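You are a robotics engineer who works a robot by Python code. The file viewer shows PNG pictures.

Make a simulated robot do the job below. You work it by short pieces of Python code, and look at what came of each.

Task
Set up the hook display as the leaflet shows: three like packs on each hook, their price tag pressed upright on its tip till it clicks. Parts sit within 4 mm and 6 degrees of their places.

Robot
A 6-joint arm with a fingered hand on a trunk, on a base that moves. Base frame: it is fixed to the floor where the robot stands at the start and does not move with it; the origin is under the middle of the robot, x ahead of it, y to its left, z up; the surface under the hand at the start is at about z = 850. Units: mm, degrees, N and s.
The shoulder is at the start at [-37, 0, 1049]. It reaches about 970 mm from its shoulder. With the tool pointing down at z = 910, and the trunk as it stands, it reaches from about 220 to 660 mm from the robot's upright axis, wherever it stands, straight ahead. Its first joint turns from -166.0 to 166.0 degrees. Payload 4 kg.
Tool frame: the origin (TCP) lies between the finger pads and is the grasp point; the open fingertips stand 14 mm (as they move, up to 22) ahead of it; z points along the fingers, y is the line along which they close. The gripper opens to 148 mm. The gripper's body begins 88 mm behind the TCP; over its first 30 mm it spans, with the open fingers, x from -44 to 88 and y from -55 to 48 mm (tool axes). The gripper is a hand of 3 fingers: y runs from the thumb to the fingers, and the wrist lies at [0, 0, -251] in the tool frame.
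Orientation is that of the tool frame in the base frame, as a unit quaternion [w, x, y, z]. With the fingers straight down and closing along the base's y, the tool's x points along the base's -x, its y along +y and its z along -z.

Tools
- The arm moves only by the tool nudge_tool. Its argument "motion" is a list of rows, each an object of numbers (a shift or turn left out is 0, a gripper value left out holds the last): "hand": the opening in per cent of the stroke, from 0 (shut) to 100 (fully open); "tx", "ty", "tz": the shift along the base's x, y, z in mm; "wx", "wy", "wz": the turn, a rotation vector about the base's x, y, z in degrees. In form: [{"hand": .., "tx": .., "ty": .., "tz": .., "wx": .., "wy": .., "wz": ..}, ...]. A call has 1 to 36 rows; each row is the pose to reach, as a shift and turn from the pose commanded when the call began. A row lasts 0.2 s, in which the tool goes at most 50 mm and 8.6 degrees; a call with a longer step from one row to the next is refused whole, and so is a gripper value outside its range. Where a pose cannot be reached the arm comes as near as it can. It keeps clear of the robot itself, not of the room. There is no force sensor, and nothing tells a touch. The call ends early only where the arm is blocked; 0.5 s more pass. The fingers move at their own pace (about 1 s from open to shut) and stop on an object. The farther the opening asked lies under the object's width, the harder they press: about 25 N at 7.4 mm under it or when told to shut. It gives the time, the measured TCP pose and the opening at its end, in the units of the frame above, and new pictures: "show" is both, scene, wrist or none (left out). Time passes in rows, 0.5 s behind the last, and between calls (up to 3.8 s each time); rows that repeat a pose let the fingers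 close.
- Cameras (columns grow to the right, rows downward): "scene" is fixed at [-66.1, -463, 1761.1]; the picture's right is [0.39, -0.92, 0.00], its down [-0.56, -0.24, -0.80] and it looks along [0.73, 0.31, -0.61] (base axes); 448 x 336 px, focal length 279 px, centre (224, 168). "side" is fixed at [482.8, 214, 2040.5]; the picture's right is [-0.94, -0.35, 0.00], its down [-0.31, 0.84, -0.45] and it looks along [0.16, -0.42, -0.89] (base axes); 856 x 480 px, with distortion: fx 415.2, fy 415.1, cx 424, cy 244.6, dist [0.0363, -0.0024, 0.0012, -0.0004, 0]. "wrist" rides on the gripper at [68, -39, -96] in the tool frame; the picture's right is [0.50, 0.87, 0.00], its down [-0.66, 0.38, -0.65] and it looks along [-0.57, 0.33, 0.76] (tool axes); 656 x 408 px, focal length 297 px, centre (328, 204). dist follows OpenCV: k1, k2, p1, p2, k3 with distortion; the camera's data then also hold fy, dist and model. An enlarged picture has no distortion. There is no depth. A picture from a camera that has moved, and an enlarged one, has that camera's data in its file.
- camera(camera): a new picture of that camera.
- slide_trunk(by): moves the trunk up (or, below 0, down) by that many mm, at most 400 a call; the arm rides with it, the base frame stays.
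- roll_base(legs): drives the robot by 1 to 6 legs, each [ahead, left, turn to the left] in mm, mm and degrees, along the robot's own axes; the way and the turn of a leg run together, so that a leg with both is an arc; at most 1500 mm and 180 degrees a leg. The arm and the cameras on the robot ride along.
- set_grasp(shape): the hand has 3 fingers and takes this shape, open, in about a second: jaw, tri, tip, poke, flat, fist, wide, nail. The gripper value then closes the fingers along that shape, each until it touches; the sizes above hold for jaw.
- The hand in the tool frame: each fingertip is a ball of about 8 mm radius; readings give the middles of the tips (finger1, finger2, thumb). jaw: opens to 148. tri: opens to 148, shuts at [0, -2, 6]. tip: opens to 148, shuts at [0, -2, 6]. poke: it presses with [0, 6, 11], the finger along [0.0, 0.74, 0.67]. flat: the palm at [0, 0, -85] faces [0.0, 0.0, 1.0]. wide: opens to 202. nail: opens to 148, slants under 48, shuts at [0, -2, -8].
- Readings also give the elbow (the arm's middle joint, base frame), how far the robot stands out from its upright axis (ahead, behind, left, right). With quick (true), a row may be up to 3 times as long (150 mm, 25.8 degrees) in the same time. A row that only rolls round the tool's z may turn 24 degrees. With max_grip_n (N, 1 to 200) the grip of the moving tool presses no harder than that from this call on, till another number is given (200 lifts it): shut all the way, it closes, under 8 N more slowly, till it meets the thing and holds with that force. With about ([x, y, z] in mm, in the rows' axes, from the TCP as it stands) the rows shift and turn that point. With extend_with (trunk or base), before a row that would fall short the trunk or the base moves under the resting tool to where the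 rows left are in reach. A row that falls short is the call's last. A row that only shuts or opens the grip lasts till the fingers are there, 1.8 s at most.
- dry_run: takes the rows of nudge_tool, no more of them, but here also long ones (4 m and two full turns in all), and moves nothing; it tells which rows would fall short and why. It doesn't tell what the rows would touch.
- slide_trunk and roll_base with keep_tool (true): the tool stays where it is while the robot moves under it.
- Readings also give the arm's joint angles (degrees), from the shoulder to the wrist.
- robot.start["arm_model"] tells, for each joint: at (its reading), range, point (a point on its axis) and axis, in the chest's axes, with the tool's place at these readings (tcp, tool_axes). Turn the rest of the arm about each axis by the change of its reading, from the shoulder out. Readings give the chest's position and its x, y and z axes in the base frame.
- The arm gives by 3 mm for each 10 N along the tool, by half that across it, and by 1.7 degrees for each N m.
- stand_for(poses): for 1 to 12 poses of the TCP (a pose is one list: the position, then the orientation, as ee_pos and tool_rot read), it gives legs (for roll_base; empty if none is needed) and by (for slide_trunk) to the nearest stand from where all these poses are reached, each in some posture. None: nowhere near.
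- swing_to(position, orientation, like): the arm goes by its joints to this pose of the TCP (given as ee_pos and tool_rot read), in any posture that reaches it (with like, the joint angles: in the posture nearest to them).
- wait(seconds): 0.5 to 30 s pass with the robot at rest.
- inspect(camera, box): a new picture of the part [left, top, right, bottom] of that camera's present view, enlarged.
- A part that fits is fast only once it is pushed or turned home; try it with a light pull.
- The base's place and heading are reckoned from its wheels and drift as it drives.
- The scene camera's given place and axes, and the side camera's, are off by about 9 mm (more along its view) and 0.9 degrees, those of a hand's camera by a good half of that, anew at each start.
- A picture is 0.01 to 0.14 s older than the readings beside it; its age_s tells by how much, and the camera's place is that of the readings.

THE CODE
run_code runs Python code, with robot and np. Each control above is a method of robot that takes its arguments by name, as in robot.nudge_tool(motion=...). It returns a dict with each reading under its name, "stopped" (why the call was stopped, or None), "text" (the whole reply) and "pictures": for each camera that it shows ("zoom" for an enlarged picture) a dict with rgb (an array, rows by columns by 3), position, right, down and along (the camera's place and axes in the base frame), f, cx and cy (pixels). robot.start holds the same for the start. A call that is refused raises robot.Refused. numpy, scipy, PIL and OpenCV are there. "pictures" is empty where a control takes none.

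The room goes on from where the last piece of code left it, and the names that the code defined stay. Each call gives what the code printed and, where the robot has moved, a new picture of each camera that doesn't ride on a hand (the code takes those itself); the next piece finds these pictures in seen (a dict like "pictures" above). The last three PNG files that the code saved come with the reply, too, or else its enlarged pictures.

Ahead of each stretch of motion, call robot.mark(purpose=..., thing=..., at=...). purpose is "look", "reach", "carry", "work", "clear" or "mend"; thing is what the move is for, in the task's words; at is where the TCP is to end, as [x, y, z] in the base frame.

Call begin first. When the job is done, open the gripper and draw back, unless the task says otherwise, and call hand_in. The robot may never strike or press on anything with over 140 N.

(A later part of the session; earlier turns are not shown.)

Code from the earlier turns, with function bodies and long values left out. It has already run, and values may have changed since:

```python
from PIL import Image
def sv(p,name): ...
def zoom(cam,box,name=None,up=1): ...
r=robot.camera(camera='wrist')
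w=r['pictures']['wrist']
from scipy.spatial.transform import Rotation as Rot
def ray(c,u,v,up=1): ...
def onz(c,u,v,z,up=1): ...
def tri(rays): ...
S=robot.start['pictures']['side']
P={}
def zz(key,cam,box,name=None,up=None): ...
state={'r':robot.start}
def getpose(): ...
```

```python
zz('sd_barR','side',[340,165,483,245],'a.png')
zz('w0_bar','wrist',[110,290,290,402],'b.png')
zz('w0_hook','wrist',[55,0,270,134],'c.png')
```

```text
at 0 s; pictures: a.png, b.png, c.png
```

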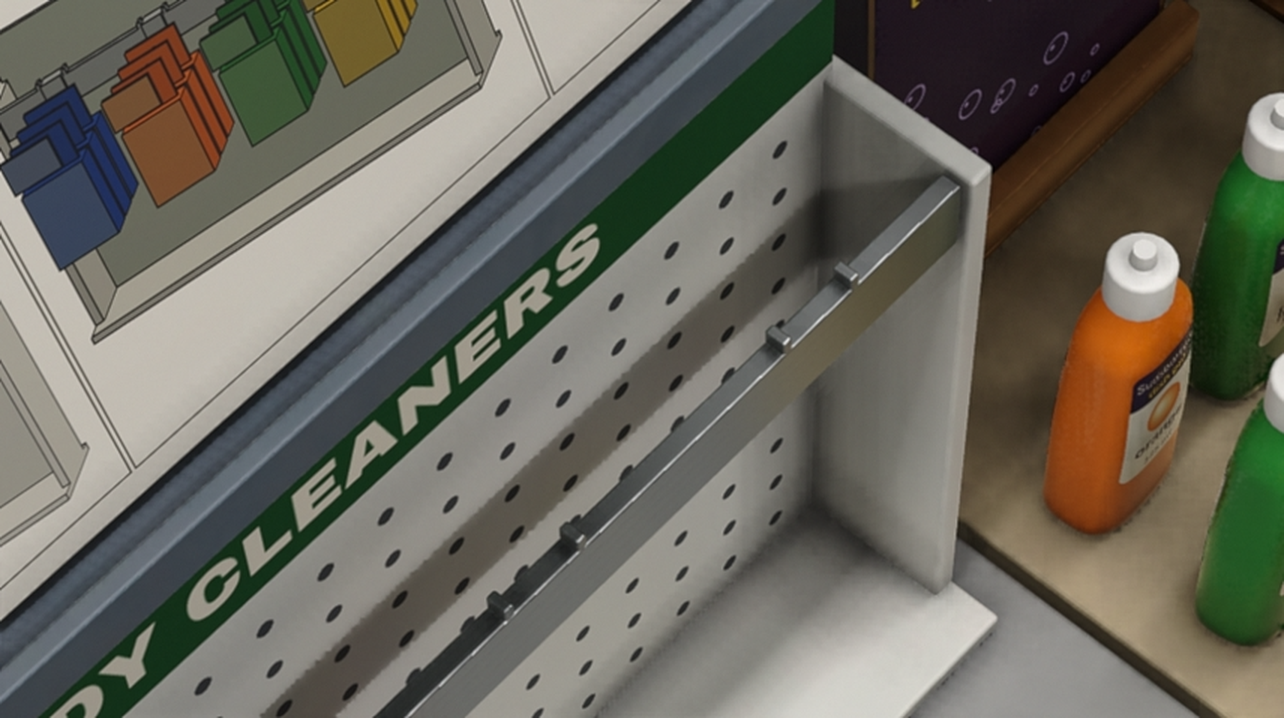

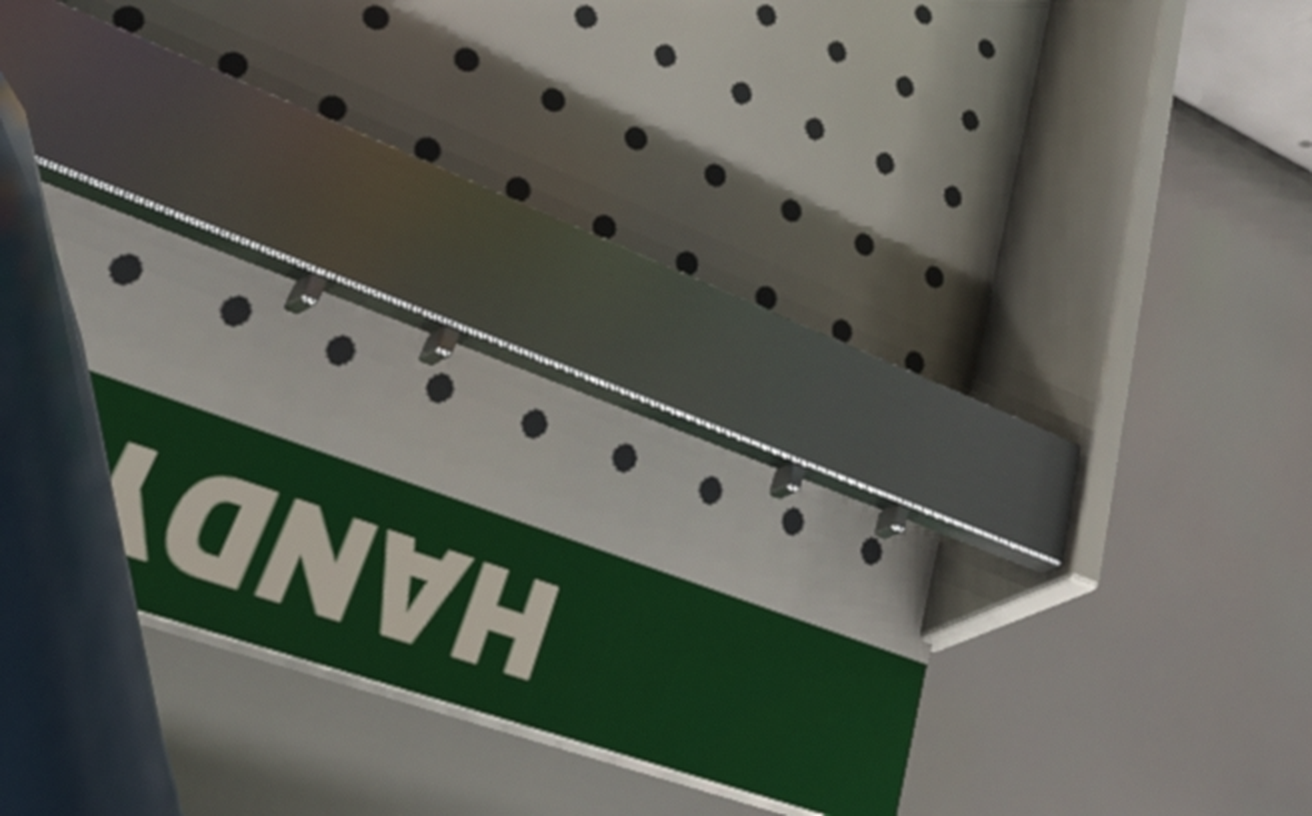

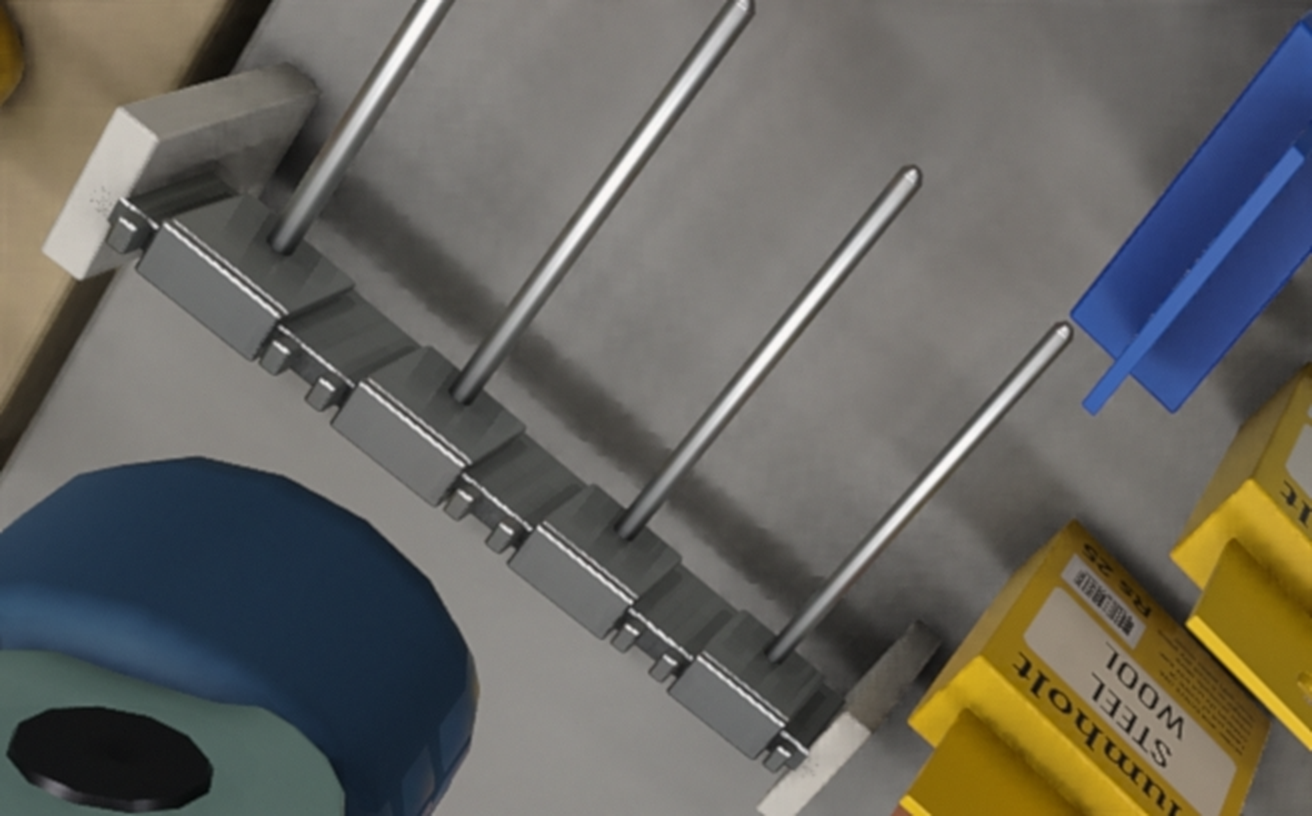

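```python
zz('sc_packs','scene',[128,180,238,262],'a.png')
zz('sd_packs','side',[355,280,560,425],'b.png',up=1.8)
zz('w0_packs','wrist',[180,0,450,280],'c.png',up=2.4)
```

```text
at 0 s; pictures: a.png, b.png, c.png
```

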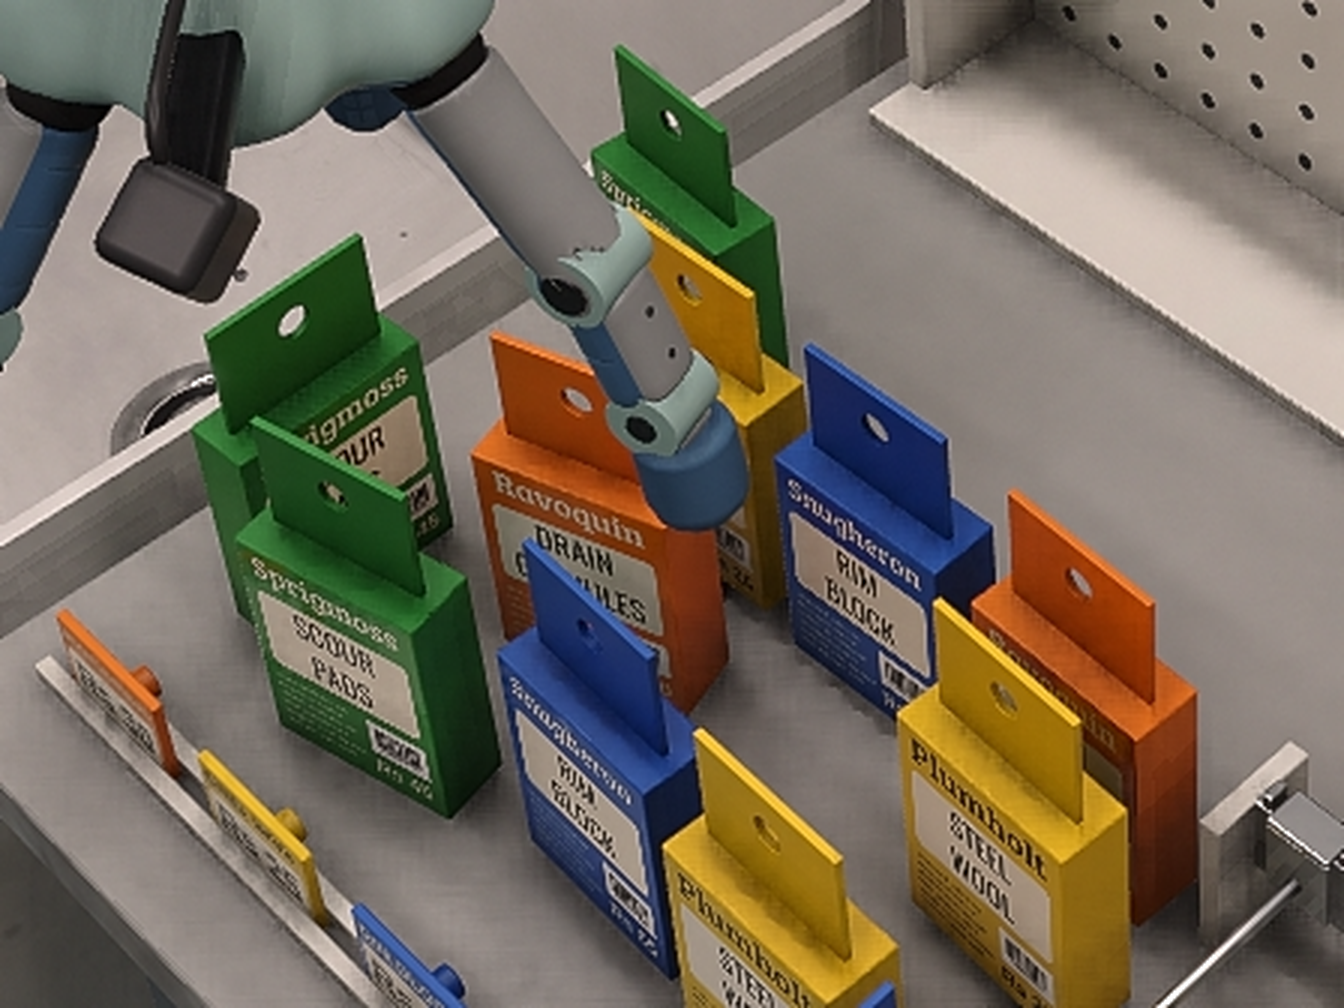

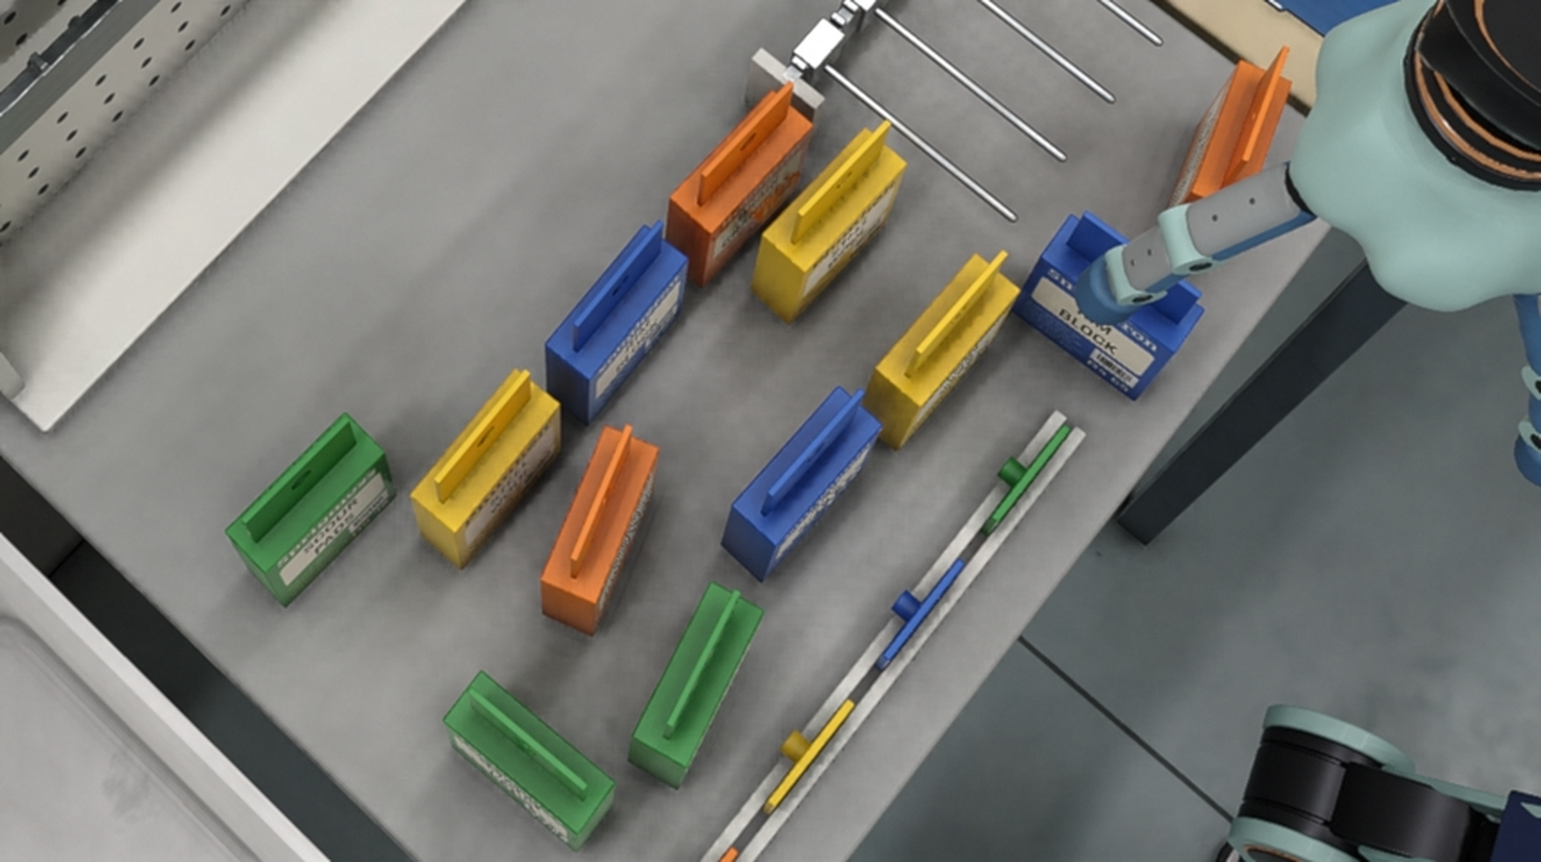

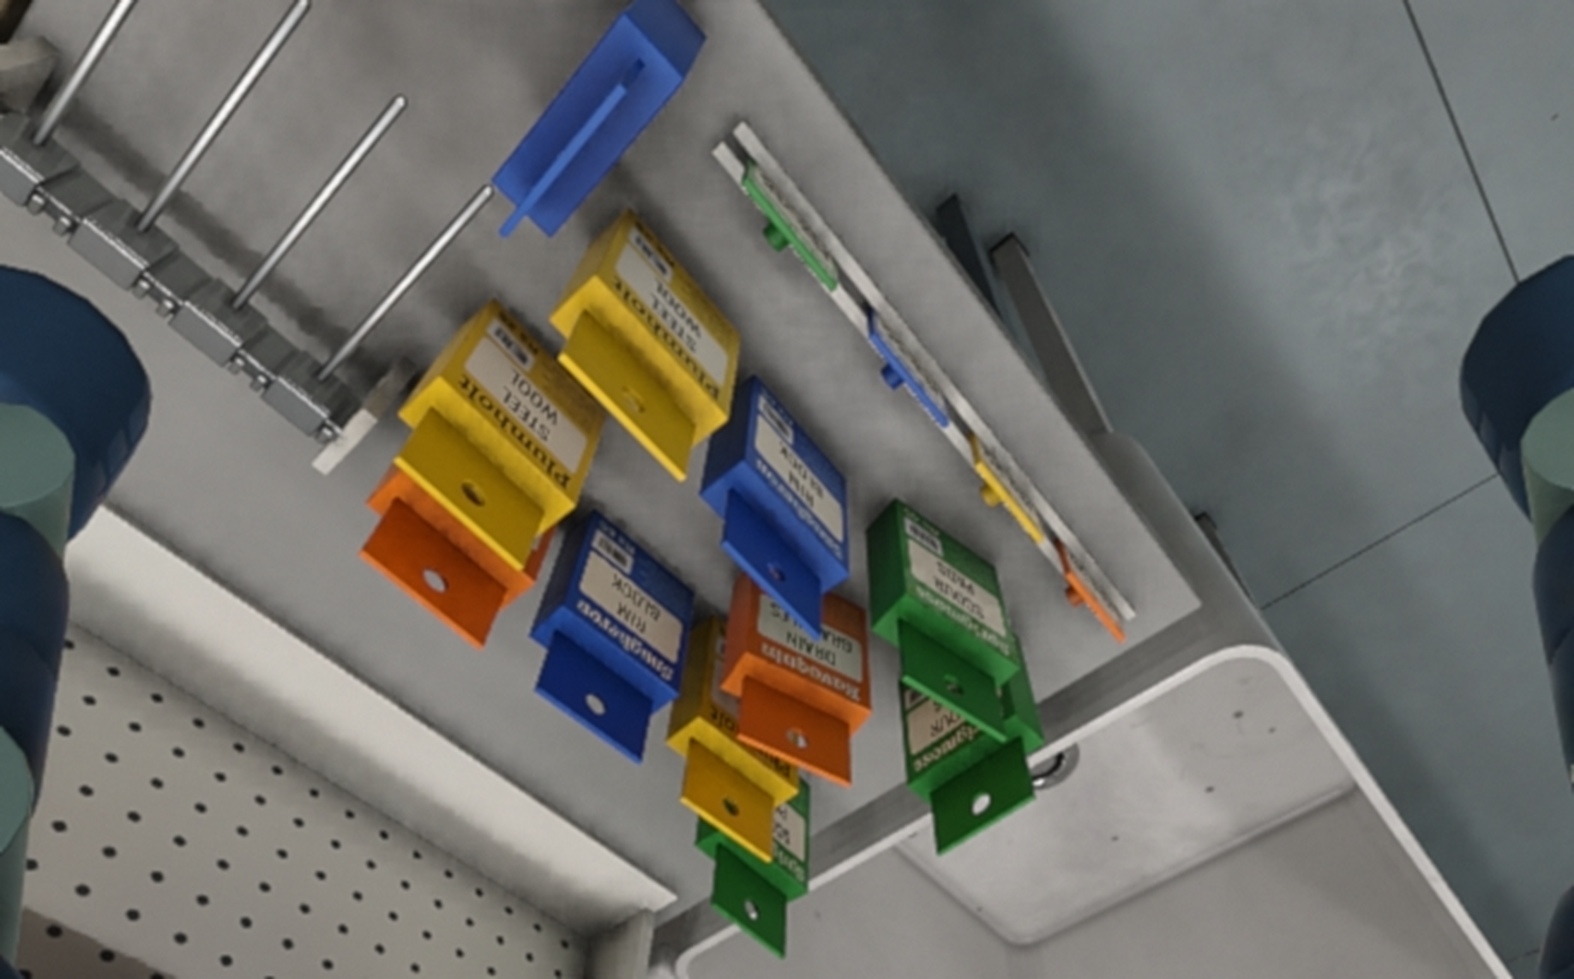

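```python
zz('sc_hook','scene',[203,238,278,300],'a.png')
zz('sd_hook','side',[420,245,563,325],'b.png')
zz('sc_near','scene',[160,255,245,320],'c.png')
```

```text
at 0 s; pictures: a.png, b.png, c.png
```

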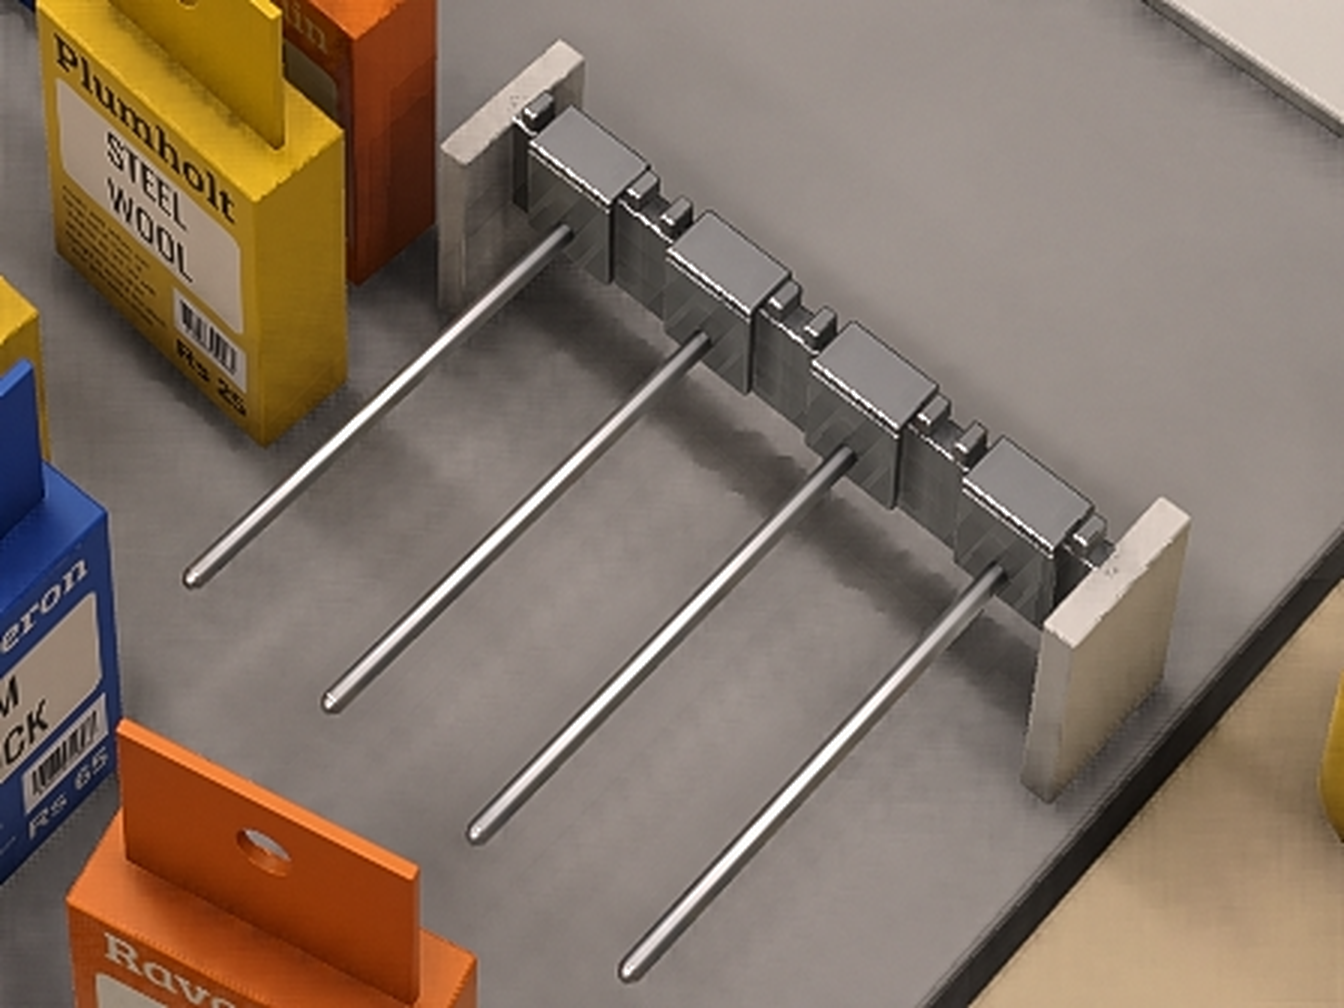

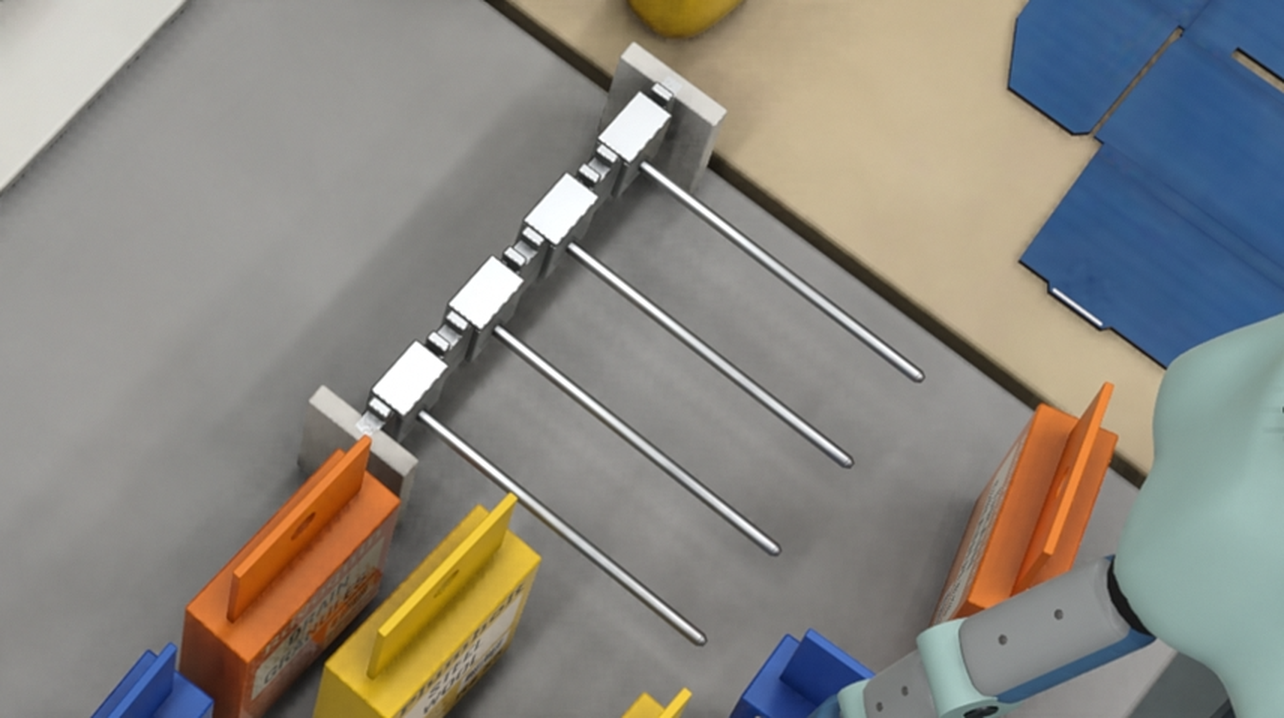

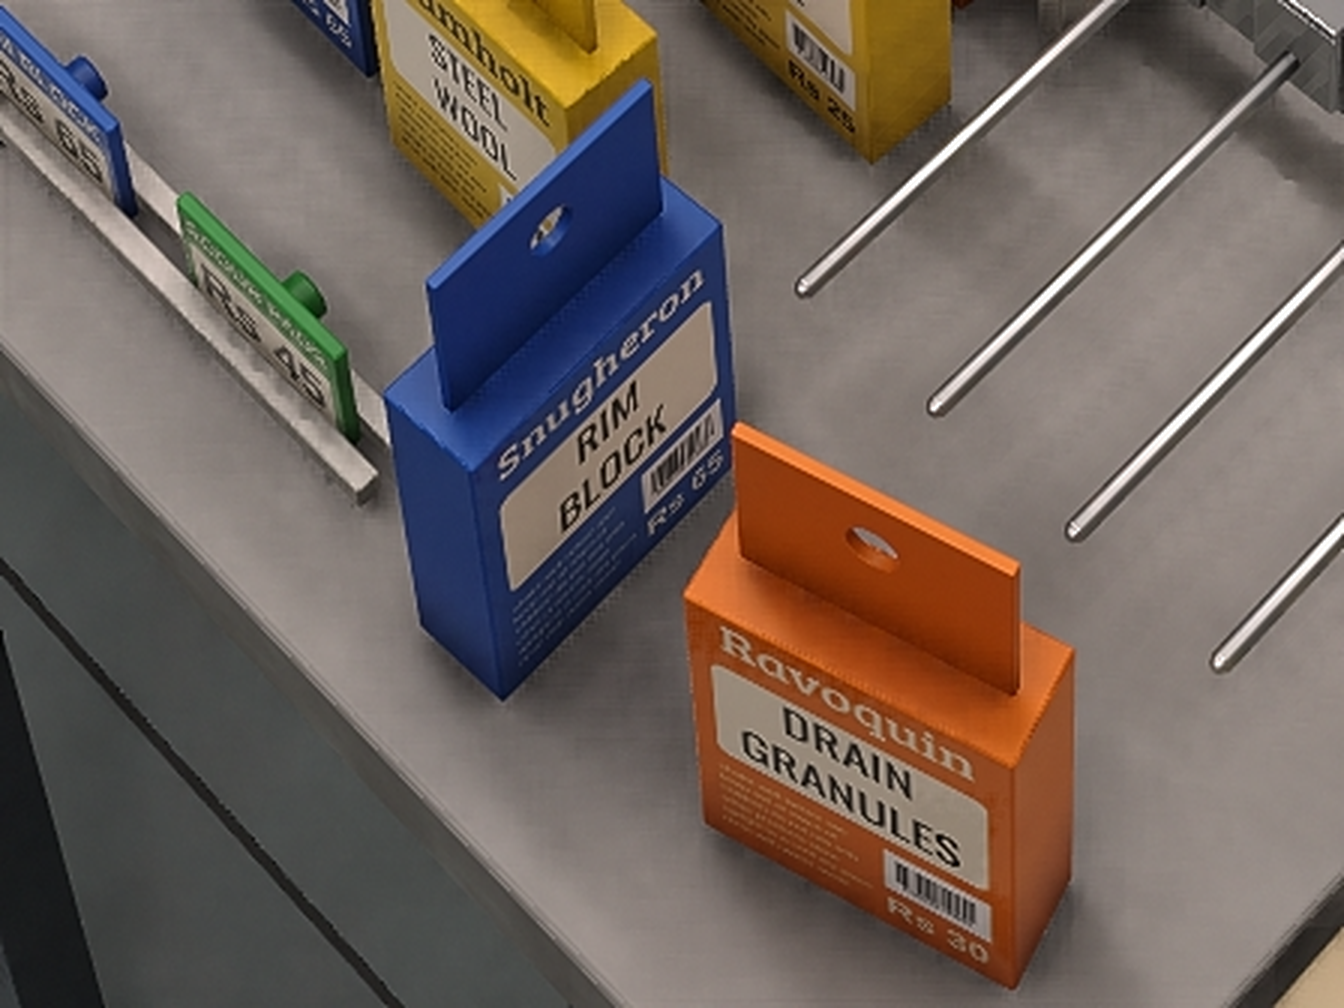

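```python
zz('sc_tag','scene',[124,226,199,290],'a.png')
zz('sd_tag','side',[400,345,540,455],'b.png',up=1.8)
zz('w0_tag','wrist',[280,25,440,190],'c.png',up=2.4)
```

```text
at 0 s; pictures: a.png, b.png, c.png
```

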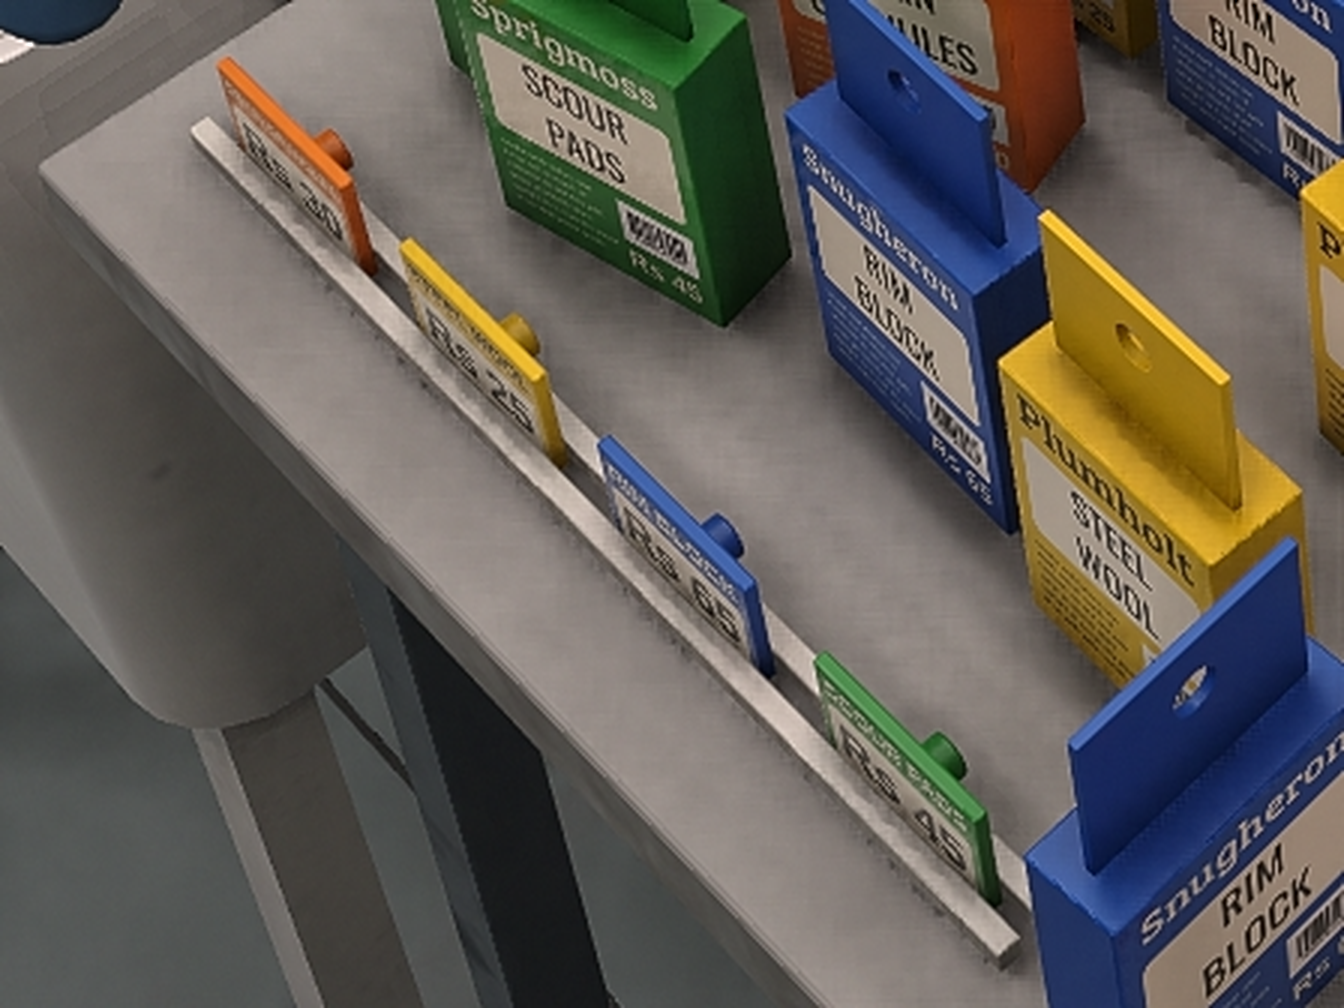

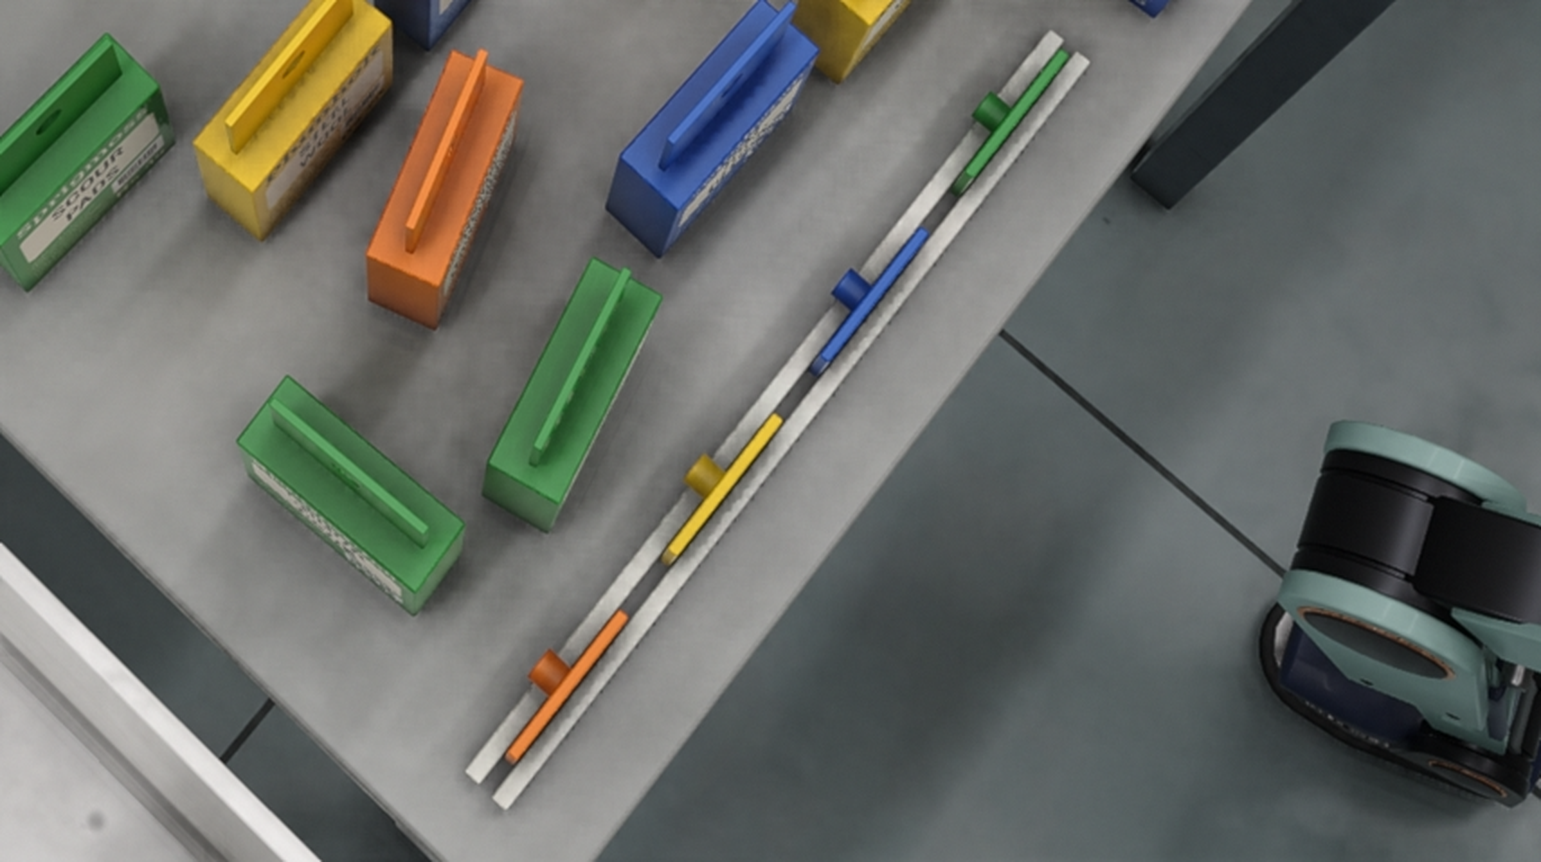

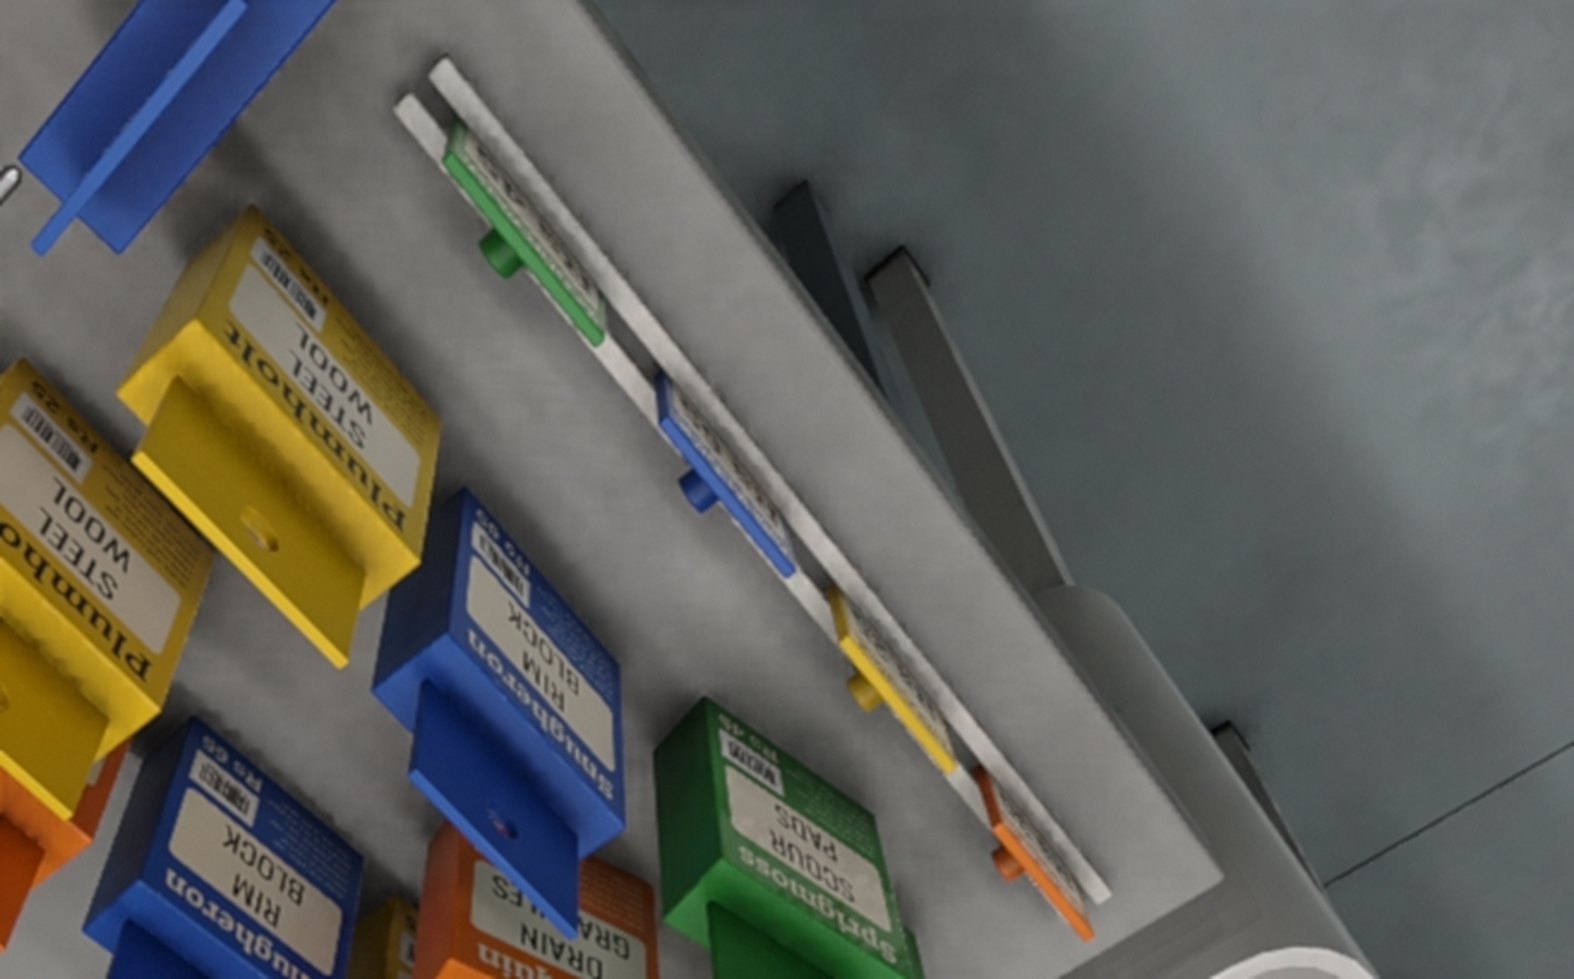

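```python
from scipy.optimize import least_squares
import cv2
from PIL import ImageDraw
X={}; PR={}   # params, priors
def par(n,v,s=None):
    X[n]=float(v)
    if s is not None: PR[n]=(float(v),s)
for c,(st,sr) in dict(scene=(6,0.6),side=(6,0.6),wrist=(3,0.35)).items():
    for i in range(3): par(f'{c}_t{i}',0,st*(1.5 if i==2 else 1)); par(f'{c}_r{i}',0,sr)
def campose(z,x):
    R=np.array([z['right'],z['down'],z['along']],float).T
    U_,_,Vt=np.linalg.svd(R); R=U_@Vt
    c=z['cam']; t=np.array([x[f'{c}_t{i}'] for i in range(3)]); rv=np.radians([x[f'{c}_r{i}'] for i in range(3)])
    return np.array(z['position'],float)+R@t, R@Rot.from_rotvec(rv).as_matrix()
def proj(z,p,x=None,cp=None):
    o,R=cp if cp is not None else campose(z,x or X); q=(np.asarray(p,float)-o)@R
    return np.stack([z['cx']+z['f']*q[...,0]/q[...,2], z['cy']+z['f']*q[...,1]/q[...,2]],-1)*z['up']
def cray(z,u,v,x=None):
    if isinstance(z,str): z=P[z]
    o,R=campose(z,x or X); d=R@np.array([(u/z['up']-z['cx'])/z['f'],(v/z['up']-z['cy'])/z['f'],1]); return o,d/np.linalg.norm(d)
def frame(x,n,l):  # local: a = depth (away from robot), b = left, z
    t=np.radians(x[n+'_h']); c,s=np.cos(t),np.sin(t)
    return np.array([x[n+'_x']+c*l[0]-s*l[1], x[n+'_y']+s*l[0]+c*l[1], x['zt']+l[2]])
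par('zt',850,8)
OB=[]
def ob(key,fn,u,v,s=2.5,label=''): OB.append((key,fn,np.array([u,v],float),s,label))
# display: origin under bar centre
par('D_x',740);par('D_y',-190);par('D_h',-21.7);par('pitch',110);par('lug',16);par('lugz',215)
def lug(i): return lambda x: frame(x,'D',[0,(1.5-i//2)*x['pitch']+(1 if i%2==0 else -1)*x['lug'],x['lugz']])
for k,d in {'sc_barL':{0:(259,307),1:(352,356),2:(644,514),3:(750,570),4:(1079,746),5:(1198,811)},
 'sc_barR':{4:(111,264),5:(231,327),6:(605,528),7:(741,601)},
 'sd_barL':{0:(496,396),1:(581,314),2:(820,83),3:(902,5)},
 'sd_barR':{4:(498,602),5:(571,532),6:(778,334),7:(846,271)},
 'w0_bar':{0:(890,530),1:(785,490),2:(436,356),3:(302,303)}}.items():
    for i,uv in d.items(): ob(k,lug(i),*uv,label=f'lug{i}')
par('sp_a',-8);par('sp_b',240);par('sp_z',220);par('sp_t',8);par('hd_a',60);par('hd_z',260);par('hd_b',240)
f=lambda s,inner: (lambda x: frame(x,'D',[x['sp_a'],s*(x['sp_b']-inner*x['sp_t']),x['sp_z']]))
ob('sc_barL',f(1,0),65,237);ob('sd_barL',f(1,0),349,581);ob('w0_bar',f(1,0),1097,588)
ob('sc_barL',f(1,1),88,249);ob('sd_barL',f(1,1),372,560)
ob('sc_barR',f(-1,0),997,783);ob('sd_barR',f(-1,0),990,167);ob('sc_barR',f(-1,1),960,762);ob('sd_barR',f(-1,1),975,181)
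ob('sd_barL',lambda x:frame(x,'D',[x['hd_a'],x['hd_b'],x['hd_z']]),160,362);ob('sc_barR',lambda x:frame(x,'D',[x['hd_a'],-x['hd_b'],x['hd_z']]),1190,430)
# rack: origin under centre of saddles
par('K_x',500);par('K_y',-330);par('K_h',-21.7);par('kp',40);par('sd_w',12);par('sd_d',8);par('sd_z',55);par('root_z',30);par('tip_a',-125);par('tip_z',30)
for i in range(4): par(f'kb{i}',0,0.7)
hk=lambda i,l: (lambda x: frame(x,'K',np.array(l(x))+[0,(1.5-i)*x['kp']+x[f'kb{i}'],0]))
tipf=lambda x:[x['tip_a'],0,x['tip_z']]; rootf=lambda x:[-x['sd_d'],0,x['root_z']]
for k,l in {'sc_hook':[(193,577),(332,702),(479,832),(629,970)],'sd_hook':[(701,638),(774,549),(847,461),(918,375)],'w0_hook':[(1061,333),(909,178),(741,8)]}.items():
    for i,uv in enumerate(l): ob(k,hk(i,tipf),*uv,label=f'tip{i}')
for k,l in {'sc_hook':[(566,233),(703,340),(848,456),(998,574)],'sd_hook':[(424,414),(500,330),(573,247),(645,167)],'w0_hook':[(775,654),(626,531),(462,394),(282,243)]}.items():
    for i,uv in enumerate(l): ob(k,hk(i,rootf),*uv,label=f'root{i}')
cs=[(1,1),(1,-1),(-1,-1),(-1,1)]
for k,i,l in [('sc_hook',0,[(571,108),(650,167),(611,203),(531,143)]),('sc_hook',3,[(1003,437),(1093,506),(1055,549),(964,481)]),
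  ('sd_hook',0,[(372,390),(415,342),(447,366),(404,415)]),('sd_hook',3,[(600,138),(640,92),(671,116),(631,162)]),
  ('w0_hook',3,[(251,359),(137,268),(167,222),(280,316)]),('w0_hook',0,[(758,759),(669,693),(700,655),(787,722)])]:
    for (a,b),uv in zip(cs,l): ob(k,hk(i,lambda x,a=a,b=b:[a*x['sd_d'],b*x['sd_w'],x['sd_z']]),*uv,label=f'sad{i}')
# packs
par('pk_h',120);par('pk_w',28);par('pb_w',35);par('pb_d',13);par('pb_h',85);par('hole_z',105)
PK={'sd_packs':dict(G1=[(247,527),(347,422)],Y1=[(440,482),(526,374)],B1=[(579,326),(658,226)],O1=[(704,177),(789,86)],Y2=[(803,212),(887,124)],O2=[(578,557),(628,428)],G2=[(583,787),(474,696)],G3=[(672,726),(737,593)],B2=[(770,490),(860,393)],Y3=[(919,351),(1003,254)],B3=[(1198,295),(1086,215)],O3=[(1246,147),(1285,49)]),
'sc_packs':dict(G1=[(619,47),(724,125)],Y1=[None,(752,291)],B1=[(809,346),(945,439)],O1=[(1013,491),(1151,600)],Y2=[(939,600),(1079,717)],O2=[(495,335),None],G2=[(208,336),(358,236)],G3=[(255,420),(403,494)],B2=[(528,539),(654,653)],Y3=[(700,732),(839,857)]),
'sc_near':dict(B3=[(431,283),(647,82)],O3=[(738,425),(1017,566)]),
'w0_packs':dict(Y2=[(524,564),(396,462)],O1=[(483,645),(362,552)],Y3=[(683,477),(561,358)],B1=[(640,760),(538,690)],B2=[(818,633),(724,541)],O2=[(849,784),(739,739)],Y1=[(770,860),(683,799)],G1=[(783,956),(712,902)],G3=[(1003,738),(903,681)],G2=[(1033,796),(939,853)],B3=[(623,88),(504,232)])}
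def initobj(n,key,l,z):
    a=onz(P[key],*l[0],z,P[key]['up']);b=onz(P[key],*l[1],z,P[key]['up']);m=(a+b)/2;d=a-b
    par(n+'_x',m[0]);par(n+'_y',m[1]);par(n+'_h',np.degrees(np.arctan2(d[1],d[0]))-90)
for n,l in PK['sd_packs'].items(): initobj(n,'sd_packs',l,970)
for k,d in PK.items():
    for n,l in d.items():
        for s,uv in zip((1,-1),l):
            if uv: ob(k,lambda x,n=n,s=s:frame(x,n,[0,s*x['pk_w'],x['pk_h']]),*uv,label=n)
for n,uv in dict(G1=(671,123),Y1=(688,285),B1=(876,428),O1=(1078,582),Y2=(1005,695),O2=(577,399),G3=(333,493),B2=(586,628),Y3=(766,832)).items():
    ob('sc_packs',lambda x,n=n:frame(x,n,[-2,0,x['hole_z']]),*uv,label='hole'+n)
body=lambda n,a,b,t:(lambda x:frame(x,n,[a*x['pb_d'],b*x['pb_w'],t*x['pb_h']]))
for a,b,t,uv in [(-1,1,1,(686,594)),(-1,-1,1,(1015,767)),(1,-1,1,(1075,650)),(-1,-1,0,(1014,990)),(-1,1,0,(705,823)),(1,-1,0,(1071,880))]: ob('sc_near',body('O3',a,b,t),*uv,label='bodyO3')
for a,b,t,uv in [(-1,-1,0,(449,817)),(1,-1,0,(500,765)),(-1,-1,1,(414,624)),(-1,1,1,(236,540))]: ob('sc_packs',body('G3',a,b,t),*uv,label='bodyG3')
ob('sd_packs',body('G1',-1,1,0),285,606,label='bG1');ob('sd_packs',body('Y2',-1,1,0),790,322,label='bY2');ob('w0_packs',body('Y2',-1,-1,0),495,299,label='bY2');ob('w0_packs',body('Y3',-1,-1,0),629,210,label='bY3')
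# tags
par('tg_w',30);par('tg_h',36)
TG={'sd_tag':dict(To=[(511,757),(624,614)],Ty=[(670,555),(778,417)],Tb=[(820,364),(924,231)],Tg=[(963,182),(1064,54)]),
'sc_tag':dict(To=[(225,61),(348,181)],Ty=[(407,242),(540,372)],Tb=[(606,440),(748,583)],Tg=[(822,656),(978,812)]),
'w0_tag':dict(Tg=[(599,343),(449,158)],Tb=[(789,574),(663,424)],Ty=[(951,770),(843,644)],To=[(1089,938),(998,830)])}
for n,l in TG['sd_tag'].items(): initobj(n,'sd_tag',l,886)
for k,d in TG.items():
    for n,l in d.items():
        for s,uv in zip((1,-1),l): ob(k,lambda x,n=n,s=s:frame(x,n,[0,s*x['tg_w'],x['tg_h']]),*uv,label=n)
EXTRA=[]
def solve(free=None,verbose=True):
    names=list(X) if free is None else free
    def res(v):
        x=dict(X); x.update(zip(names,v)); cps={}; r=[]
        for key,fn,uv,s,lab in OB:
            if key not in cps: cps[key]=campose(P[key],x)
            r.extend((proj(P[key],fn(x),cp=cps[key])-uv)/s)
        for n,(m,s) in PR.items(): r.append((x[n]-m)/s)
        for e in EXTRA: r.extend(e(x))
        return np.array(r)
    o=least_squares(res,[X[n] for n in names],loss='soft_l1',f_scale=2.0)
    X.update(zip(names,map(float,o.x)))
    cov=np.linalg.pinv(o.jac.T@o.jac); SD.update(zip(names,np.sqrt(np.diag(cov))))
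    r=o.fun[:2*len(OB)].reshape(-1,2)
    if verbose:
        print('rms',np.sqrt((r**2).mean()))
        for (key,fn,uv,s,lab),e in zip(OB,r):
            if np.hypot(*e)>2.2: print(key,lab,uv,e*s)
SD={}
solve()
def showX(names=None): print(', '.join(f'{n}={X[n]:.2f}({SD.get(n,0):.1f})' for n in (names or X)))
showX()
```

```text
rms 0.6582265221620283
sd_packs G1 [247. 527.] [-2.5 -5.3]
sd_packs O3 [1246.  147.] [ 0.4 10.5]
sc_packs G1 [724. 125.] [0.1 5.5]
sc_packs bodyG3 [414. 624.] [-0.6  6.5]
sd_tag Tg [963. 182.] [ 4.8 -6.6]
scene_t0=2.47(3.7), scene_r0=0.14(0.1), scene_t1=4.12(3.0), scene_r1=-0.49(0.2), scene_t2=17.95(6.7), scene_r2=-0.48(0.2), side_t0=-2.54(4.4), side_r0=0.81(0.1), side_t1=-3.74(3.6), side_r1=-0.21(0.2), side_t2=-10.36(7.7), side_r2=-0.36(0.3), wrist_t0=1.13(2.6), wrist_r0=0.36(0.1), wrist_t1=-0.83(2.6), wrist_r1=-0.03(0.2), wrist_t2=-1.36(3.6), wrist_r2=0.61(0.2), zt=853.05(5.4), D_x=756.09(5.1), D_y=-202.84(3.8), D_h=-20.24(0.3), pitch=120.89(1.1), lug=15.35(0.2), lugz=269.10(2.6), sp_a=-7.50(0.4), sp_b=255.90(2.3), sp_z=266.50(2.6), sp_t=7.67(0.4), hd_a=53.01(1.4), hd_z=310.66(3.3), hd_b=251.28(2.3), K_x=513.49(4.0), K_y=-307.17(3.5), K_h=-20.27(0.3), kp=40.37(0.5), sd_w=11.53(0.2), sd_d=6.84(0.1), sd_z=63.66(1.0), root_z=42.35(1.0), tip_a=-121.73(1.1), tip_z=40.03(1.1), kb0=-0.00(0.6), kb1=0.02(0.4), kb2=-0.04(0.4), kb3=0.02(0.6), pk_h=134.76(1.4), pk_w=29.22(0.3), pb_w=35.66(0.4), pb_d=12.34(0.2), pb_h=89.84(1.1), hole_z=120.81(1.3), G1_x=676.56(4.8), G1_y=41.45(4.0), G1_h=-22.55(1.0), Y1_x=610.17(4.4), Y1_y=-3.59(3.6), Y1_h=-16.84(1.1), B1_x=579.31(4.1), B1_y=-87.08(3.3), B1_h=-17.33(0.9), O1_x=548.72(4.0), O1_y=-170.08(3.2), O1_h=-21.48(0.9), Y2_x=502.61(3.8), Y2_y=-168.77(3.1), Y2_h=-21.81(0.8), O2_x=552.96(4.0), O2_y=3.28(3.5), O2_h=-0.79(1.1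), G2_x=545.70(4.1), G2_y=105.65(3.9), G2_h=73.16(1.0), G3_x=490.50(3.8), G3_y=50.69(3.6), G3_h=-6.89(0.6), B2_x=475.47(3.6), B2_y=-48.79(3.2), B2_h=-22.05(0.8), Y3_x=435.48(3.5), Y3_y=-129.18(3.0), Y3_h=-21.02(0.7), B3_x=367.45(3.3), B3_y=-177.91(2.9), B3_h=72.46(0.7), O3_x=333.91(3.4), O3_y=-266.81(3.1), O3_h=-4.20(0.4), tg_w=27.51(0.3), tg_h=34.83(1.1), To_x=462.01(3.9), To_y=131.75(4.0), To_h=-20.04(0.7), Ty_x=434.23(3.7), Ty_y=56.28(3.5), Ty_h=-19.79(0.7), Tb_x=406.18(3.5), Tb_y=-19.29(3.2), Tb_h=-20.25(0.7), Tg_x=377.99(3.4), Tg_y=-94.94(3.0), Tg_h=-20.57(0.6)
at 0 s; pictures: none, as the robot has not moved
```

```python
zz('sc_hand','scene',[100,130,215,245],'a.png')
zz('w0_f2','wrist',[270,280,380,408],'b.png')
zz('sd_robot','side',[490,300,790,480],'c.png',up=1.6)
```

```text
at 0 s; pictures: a.png, b.png, c.png
```

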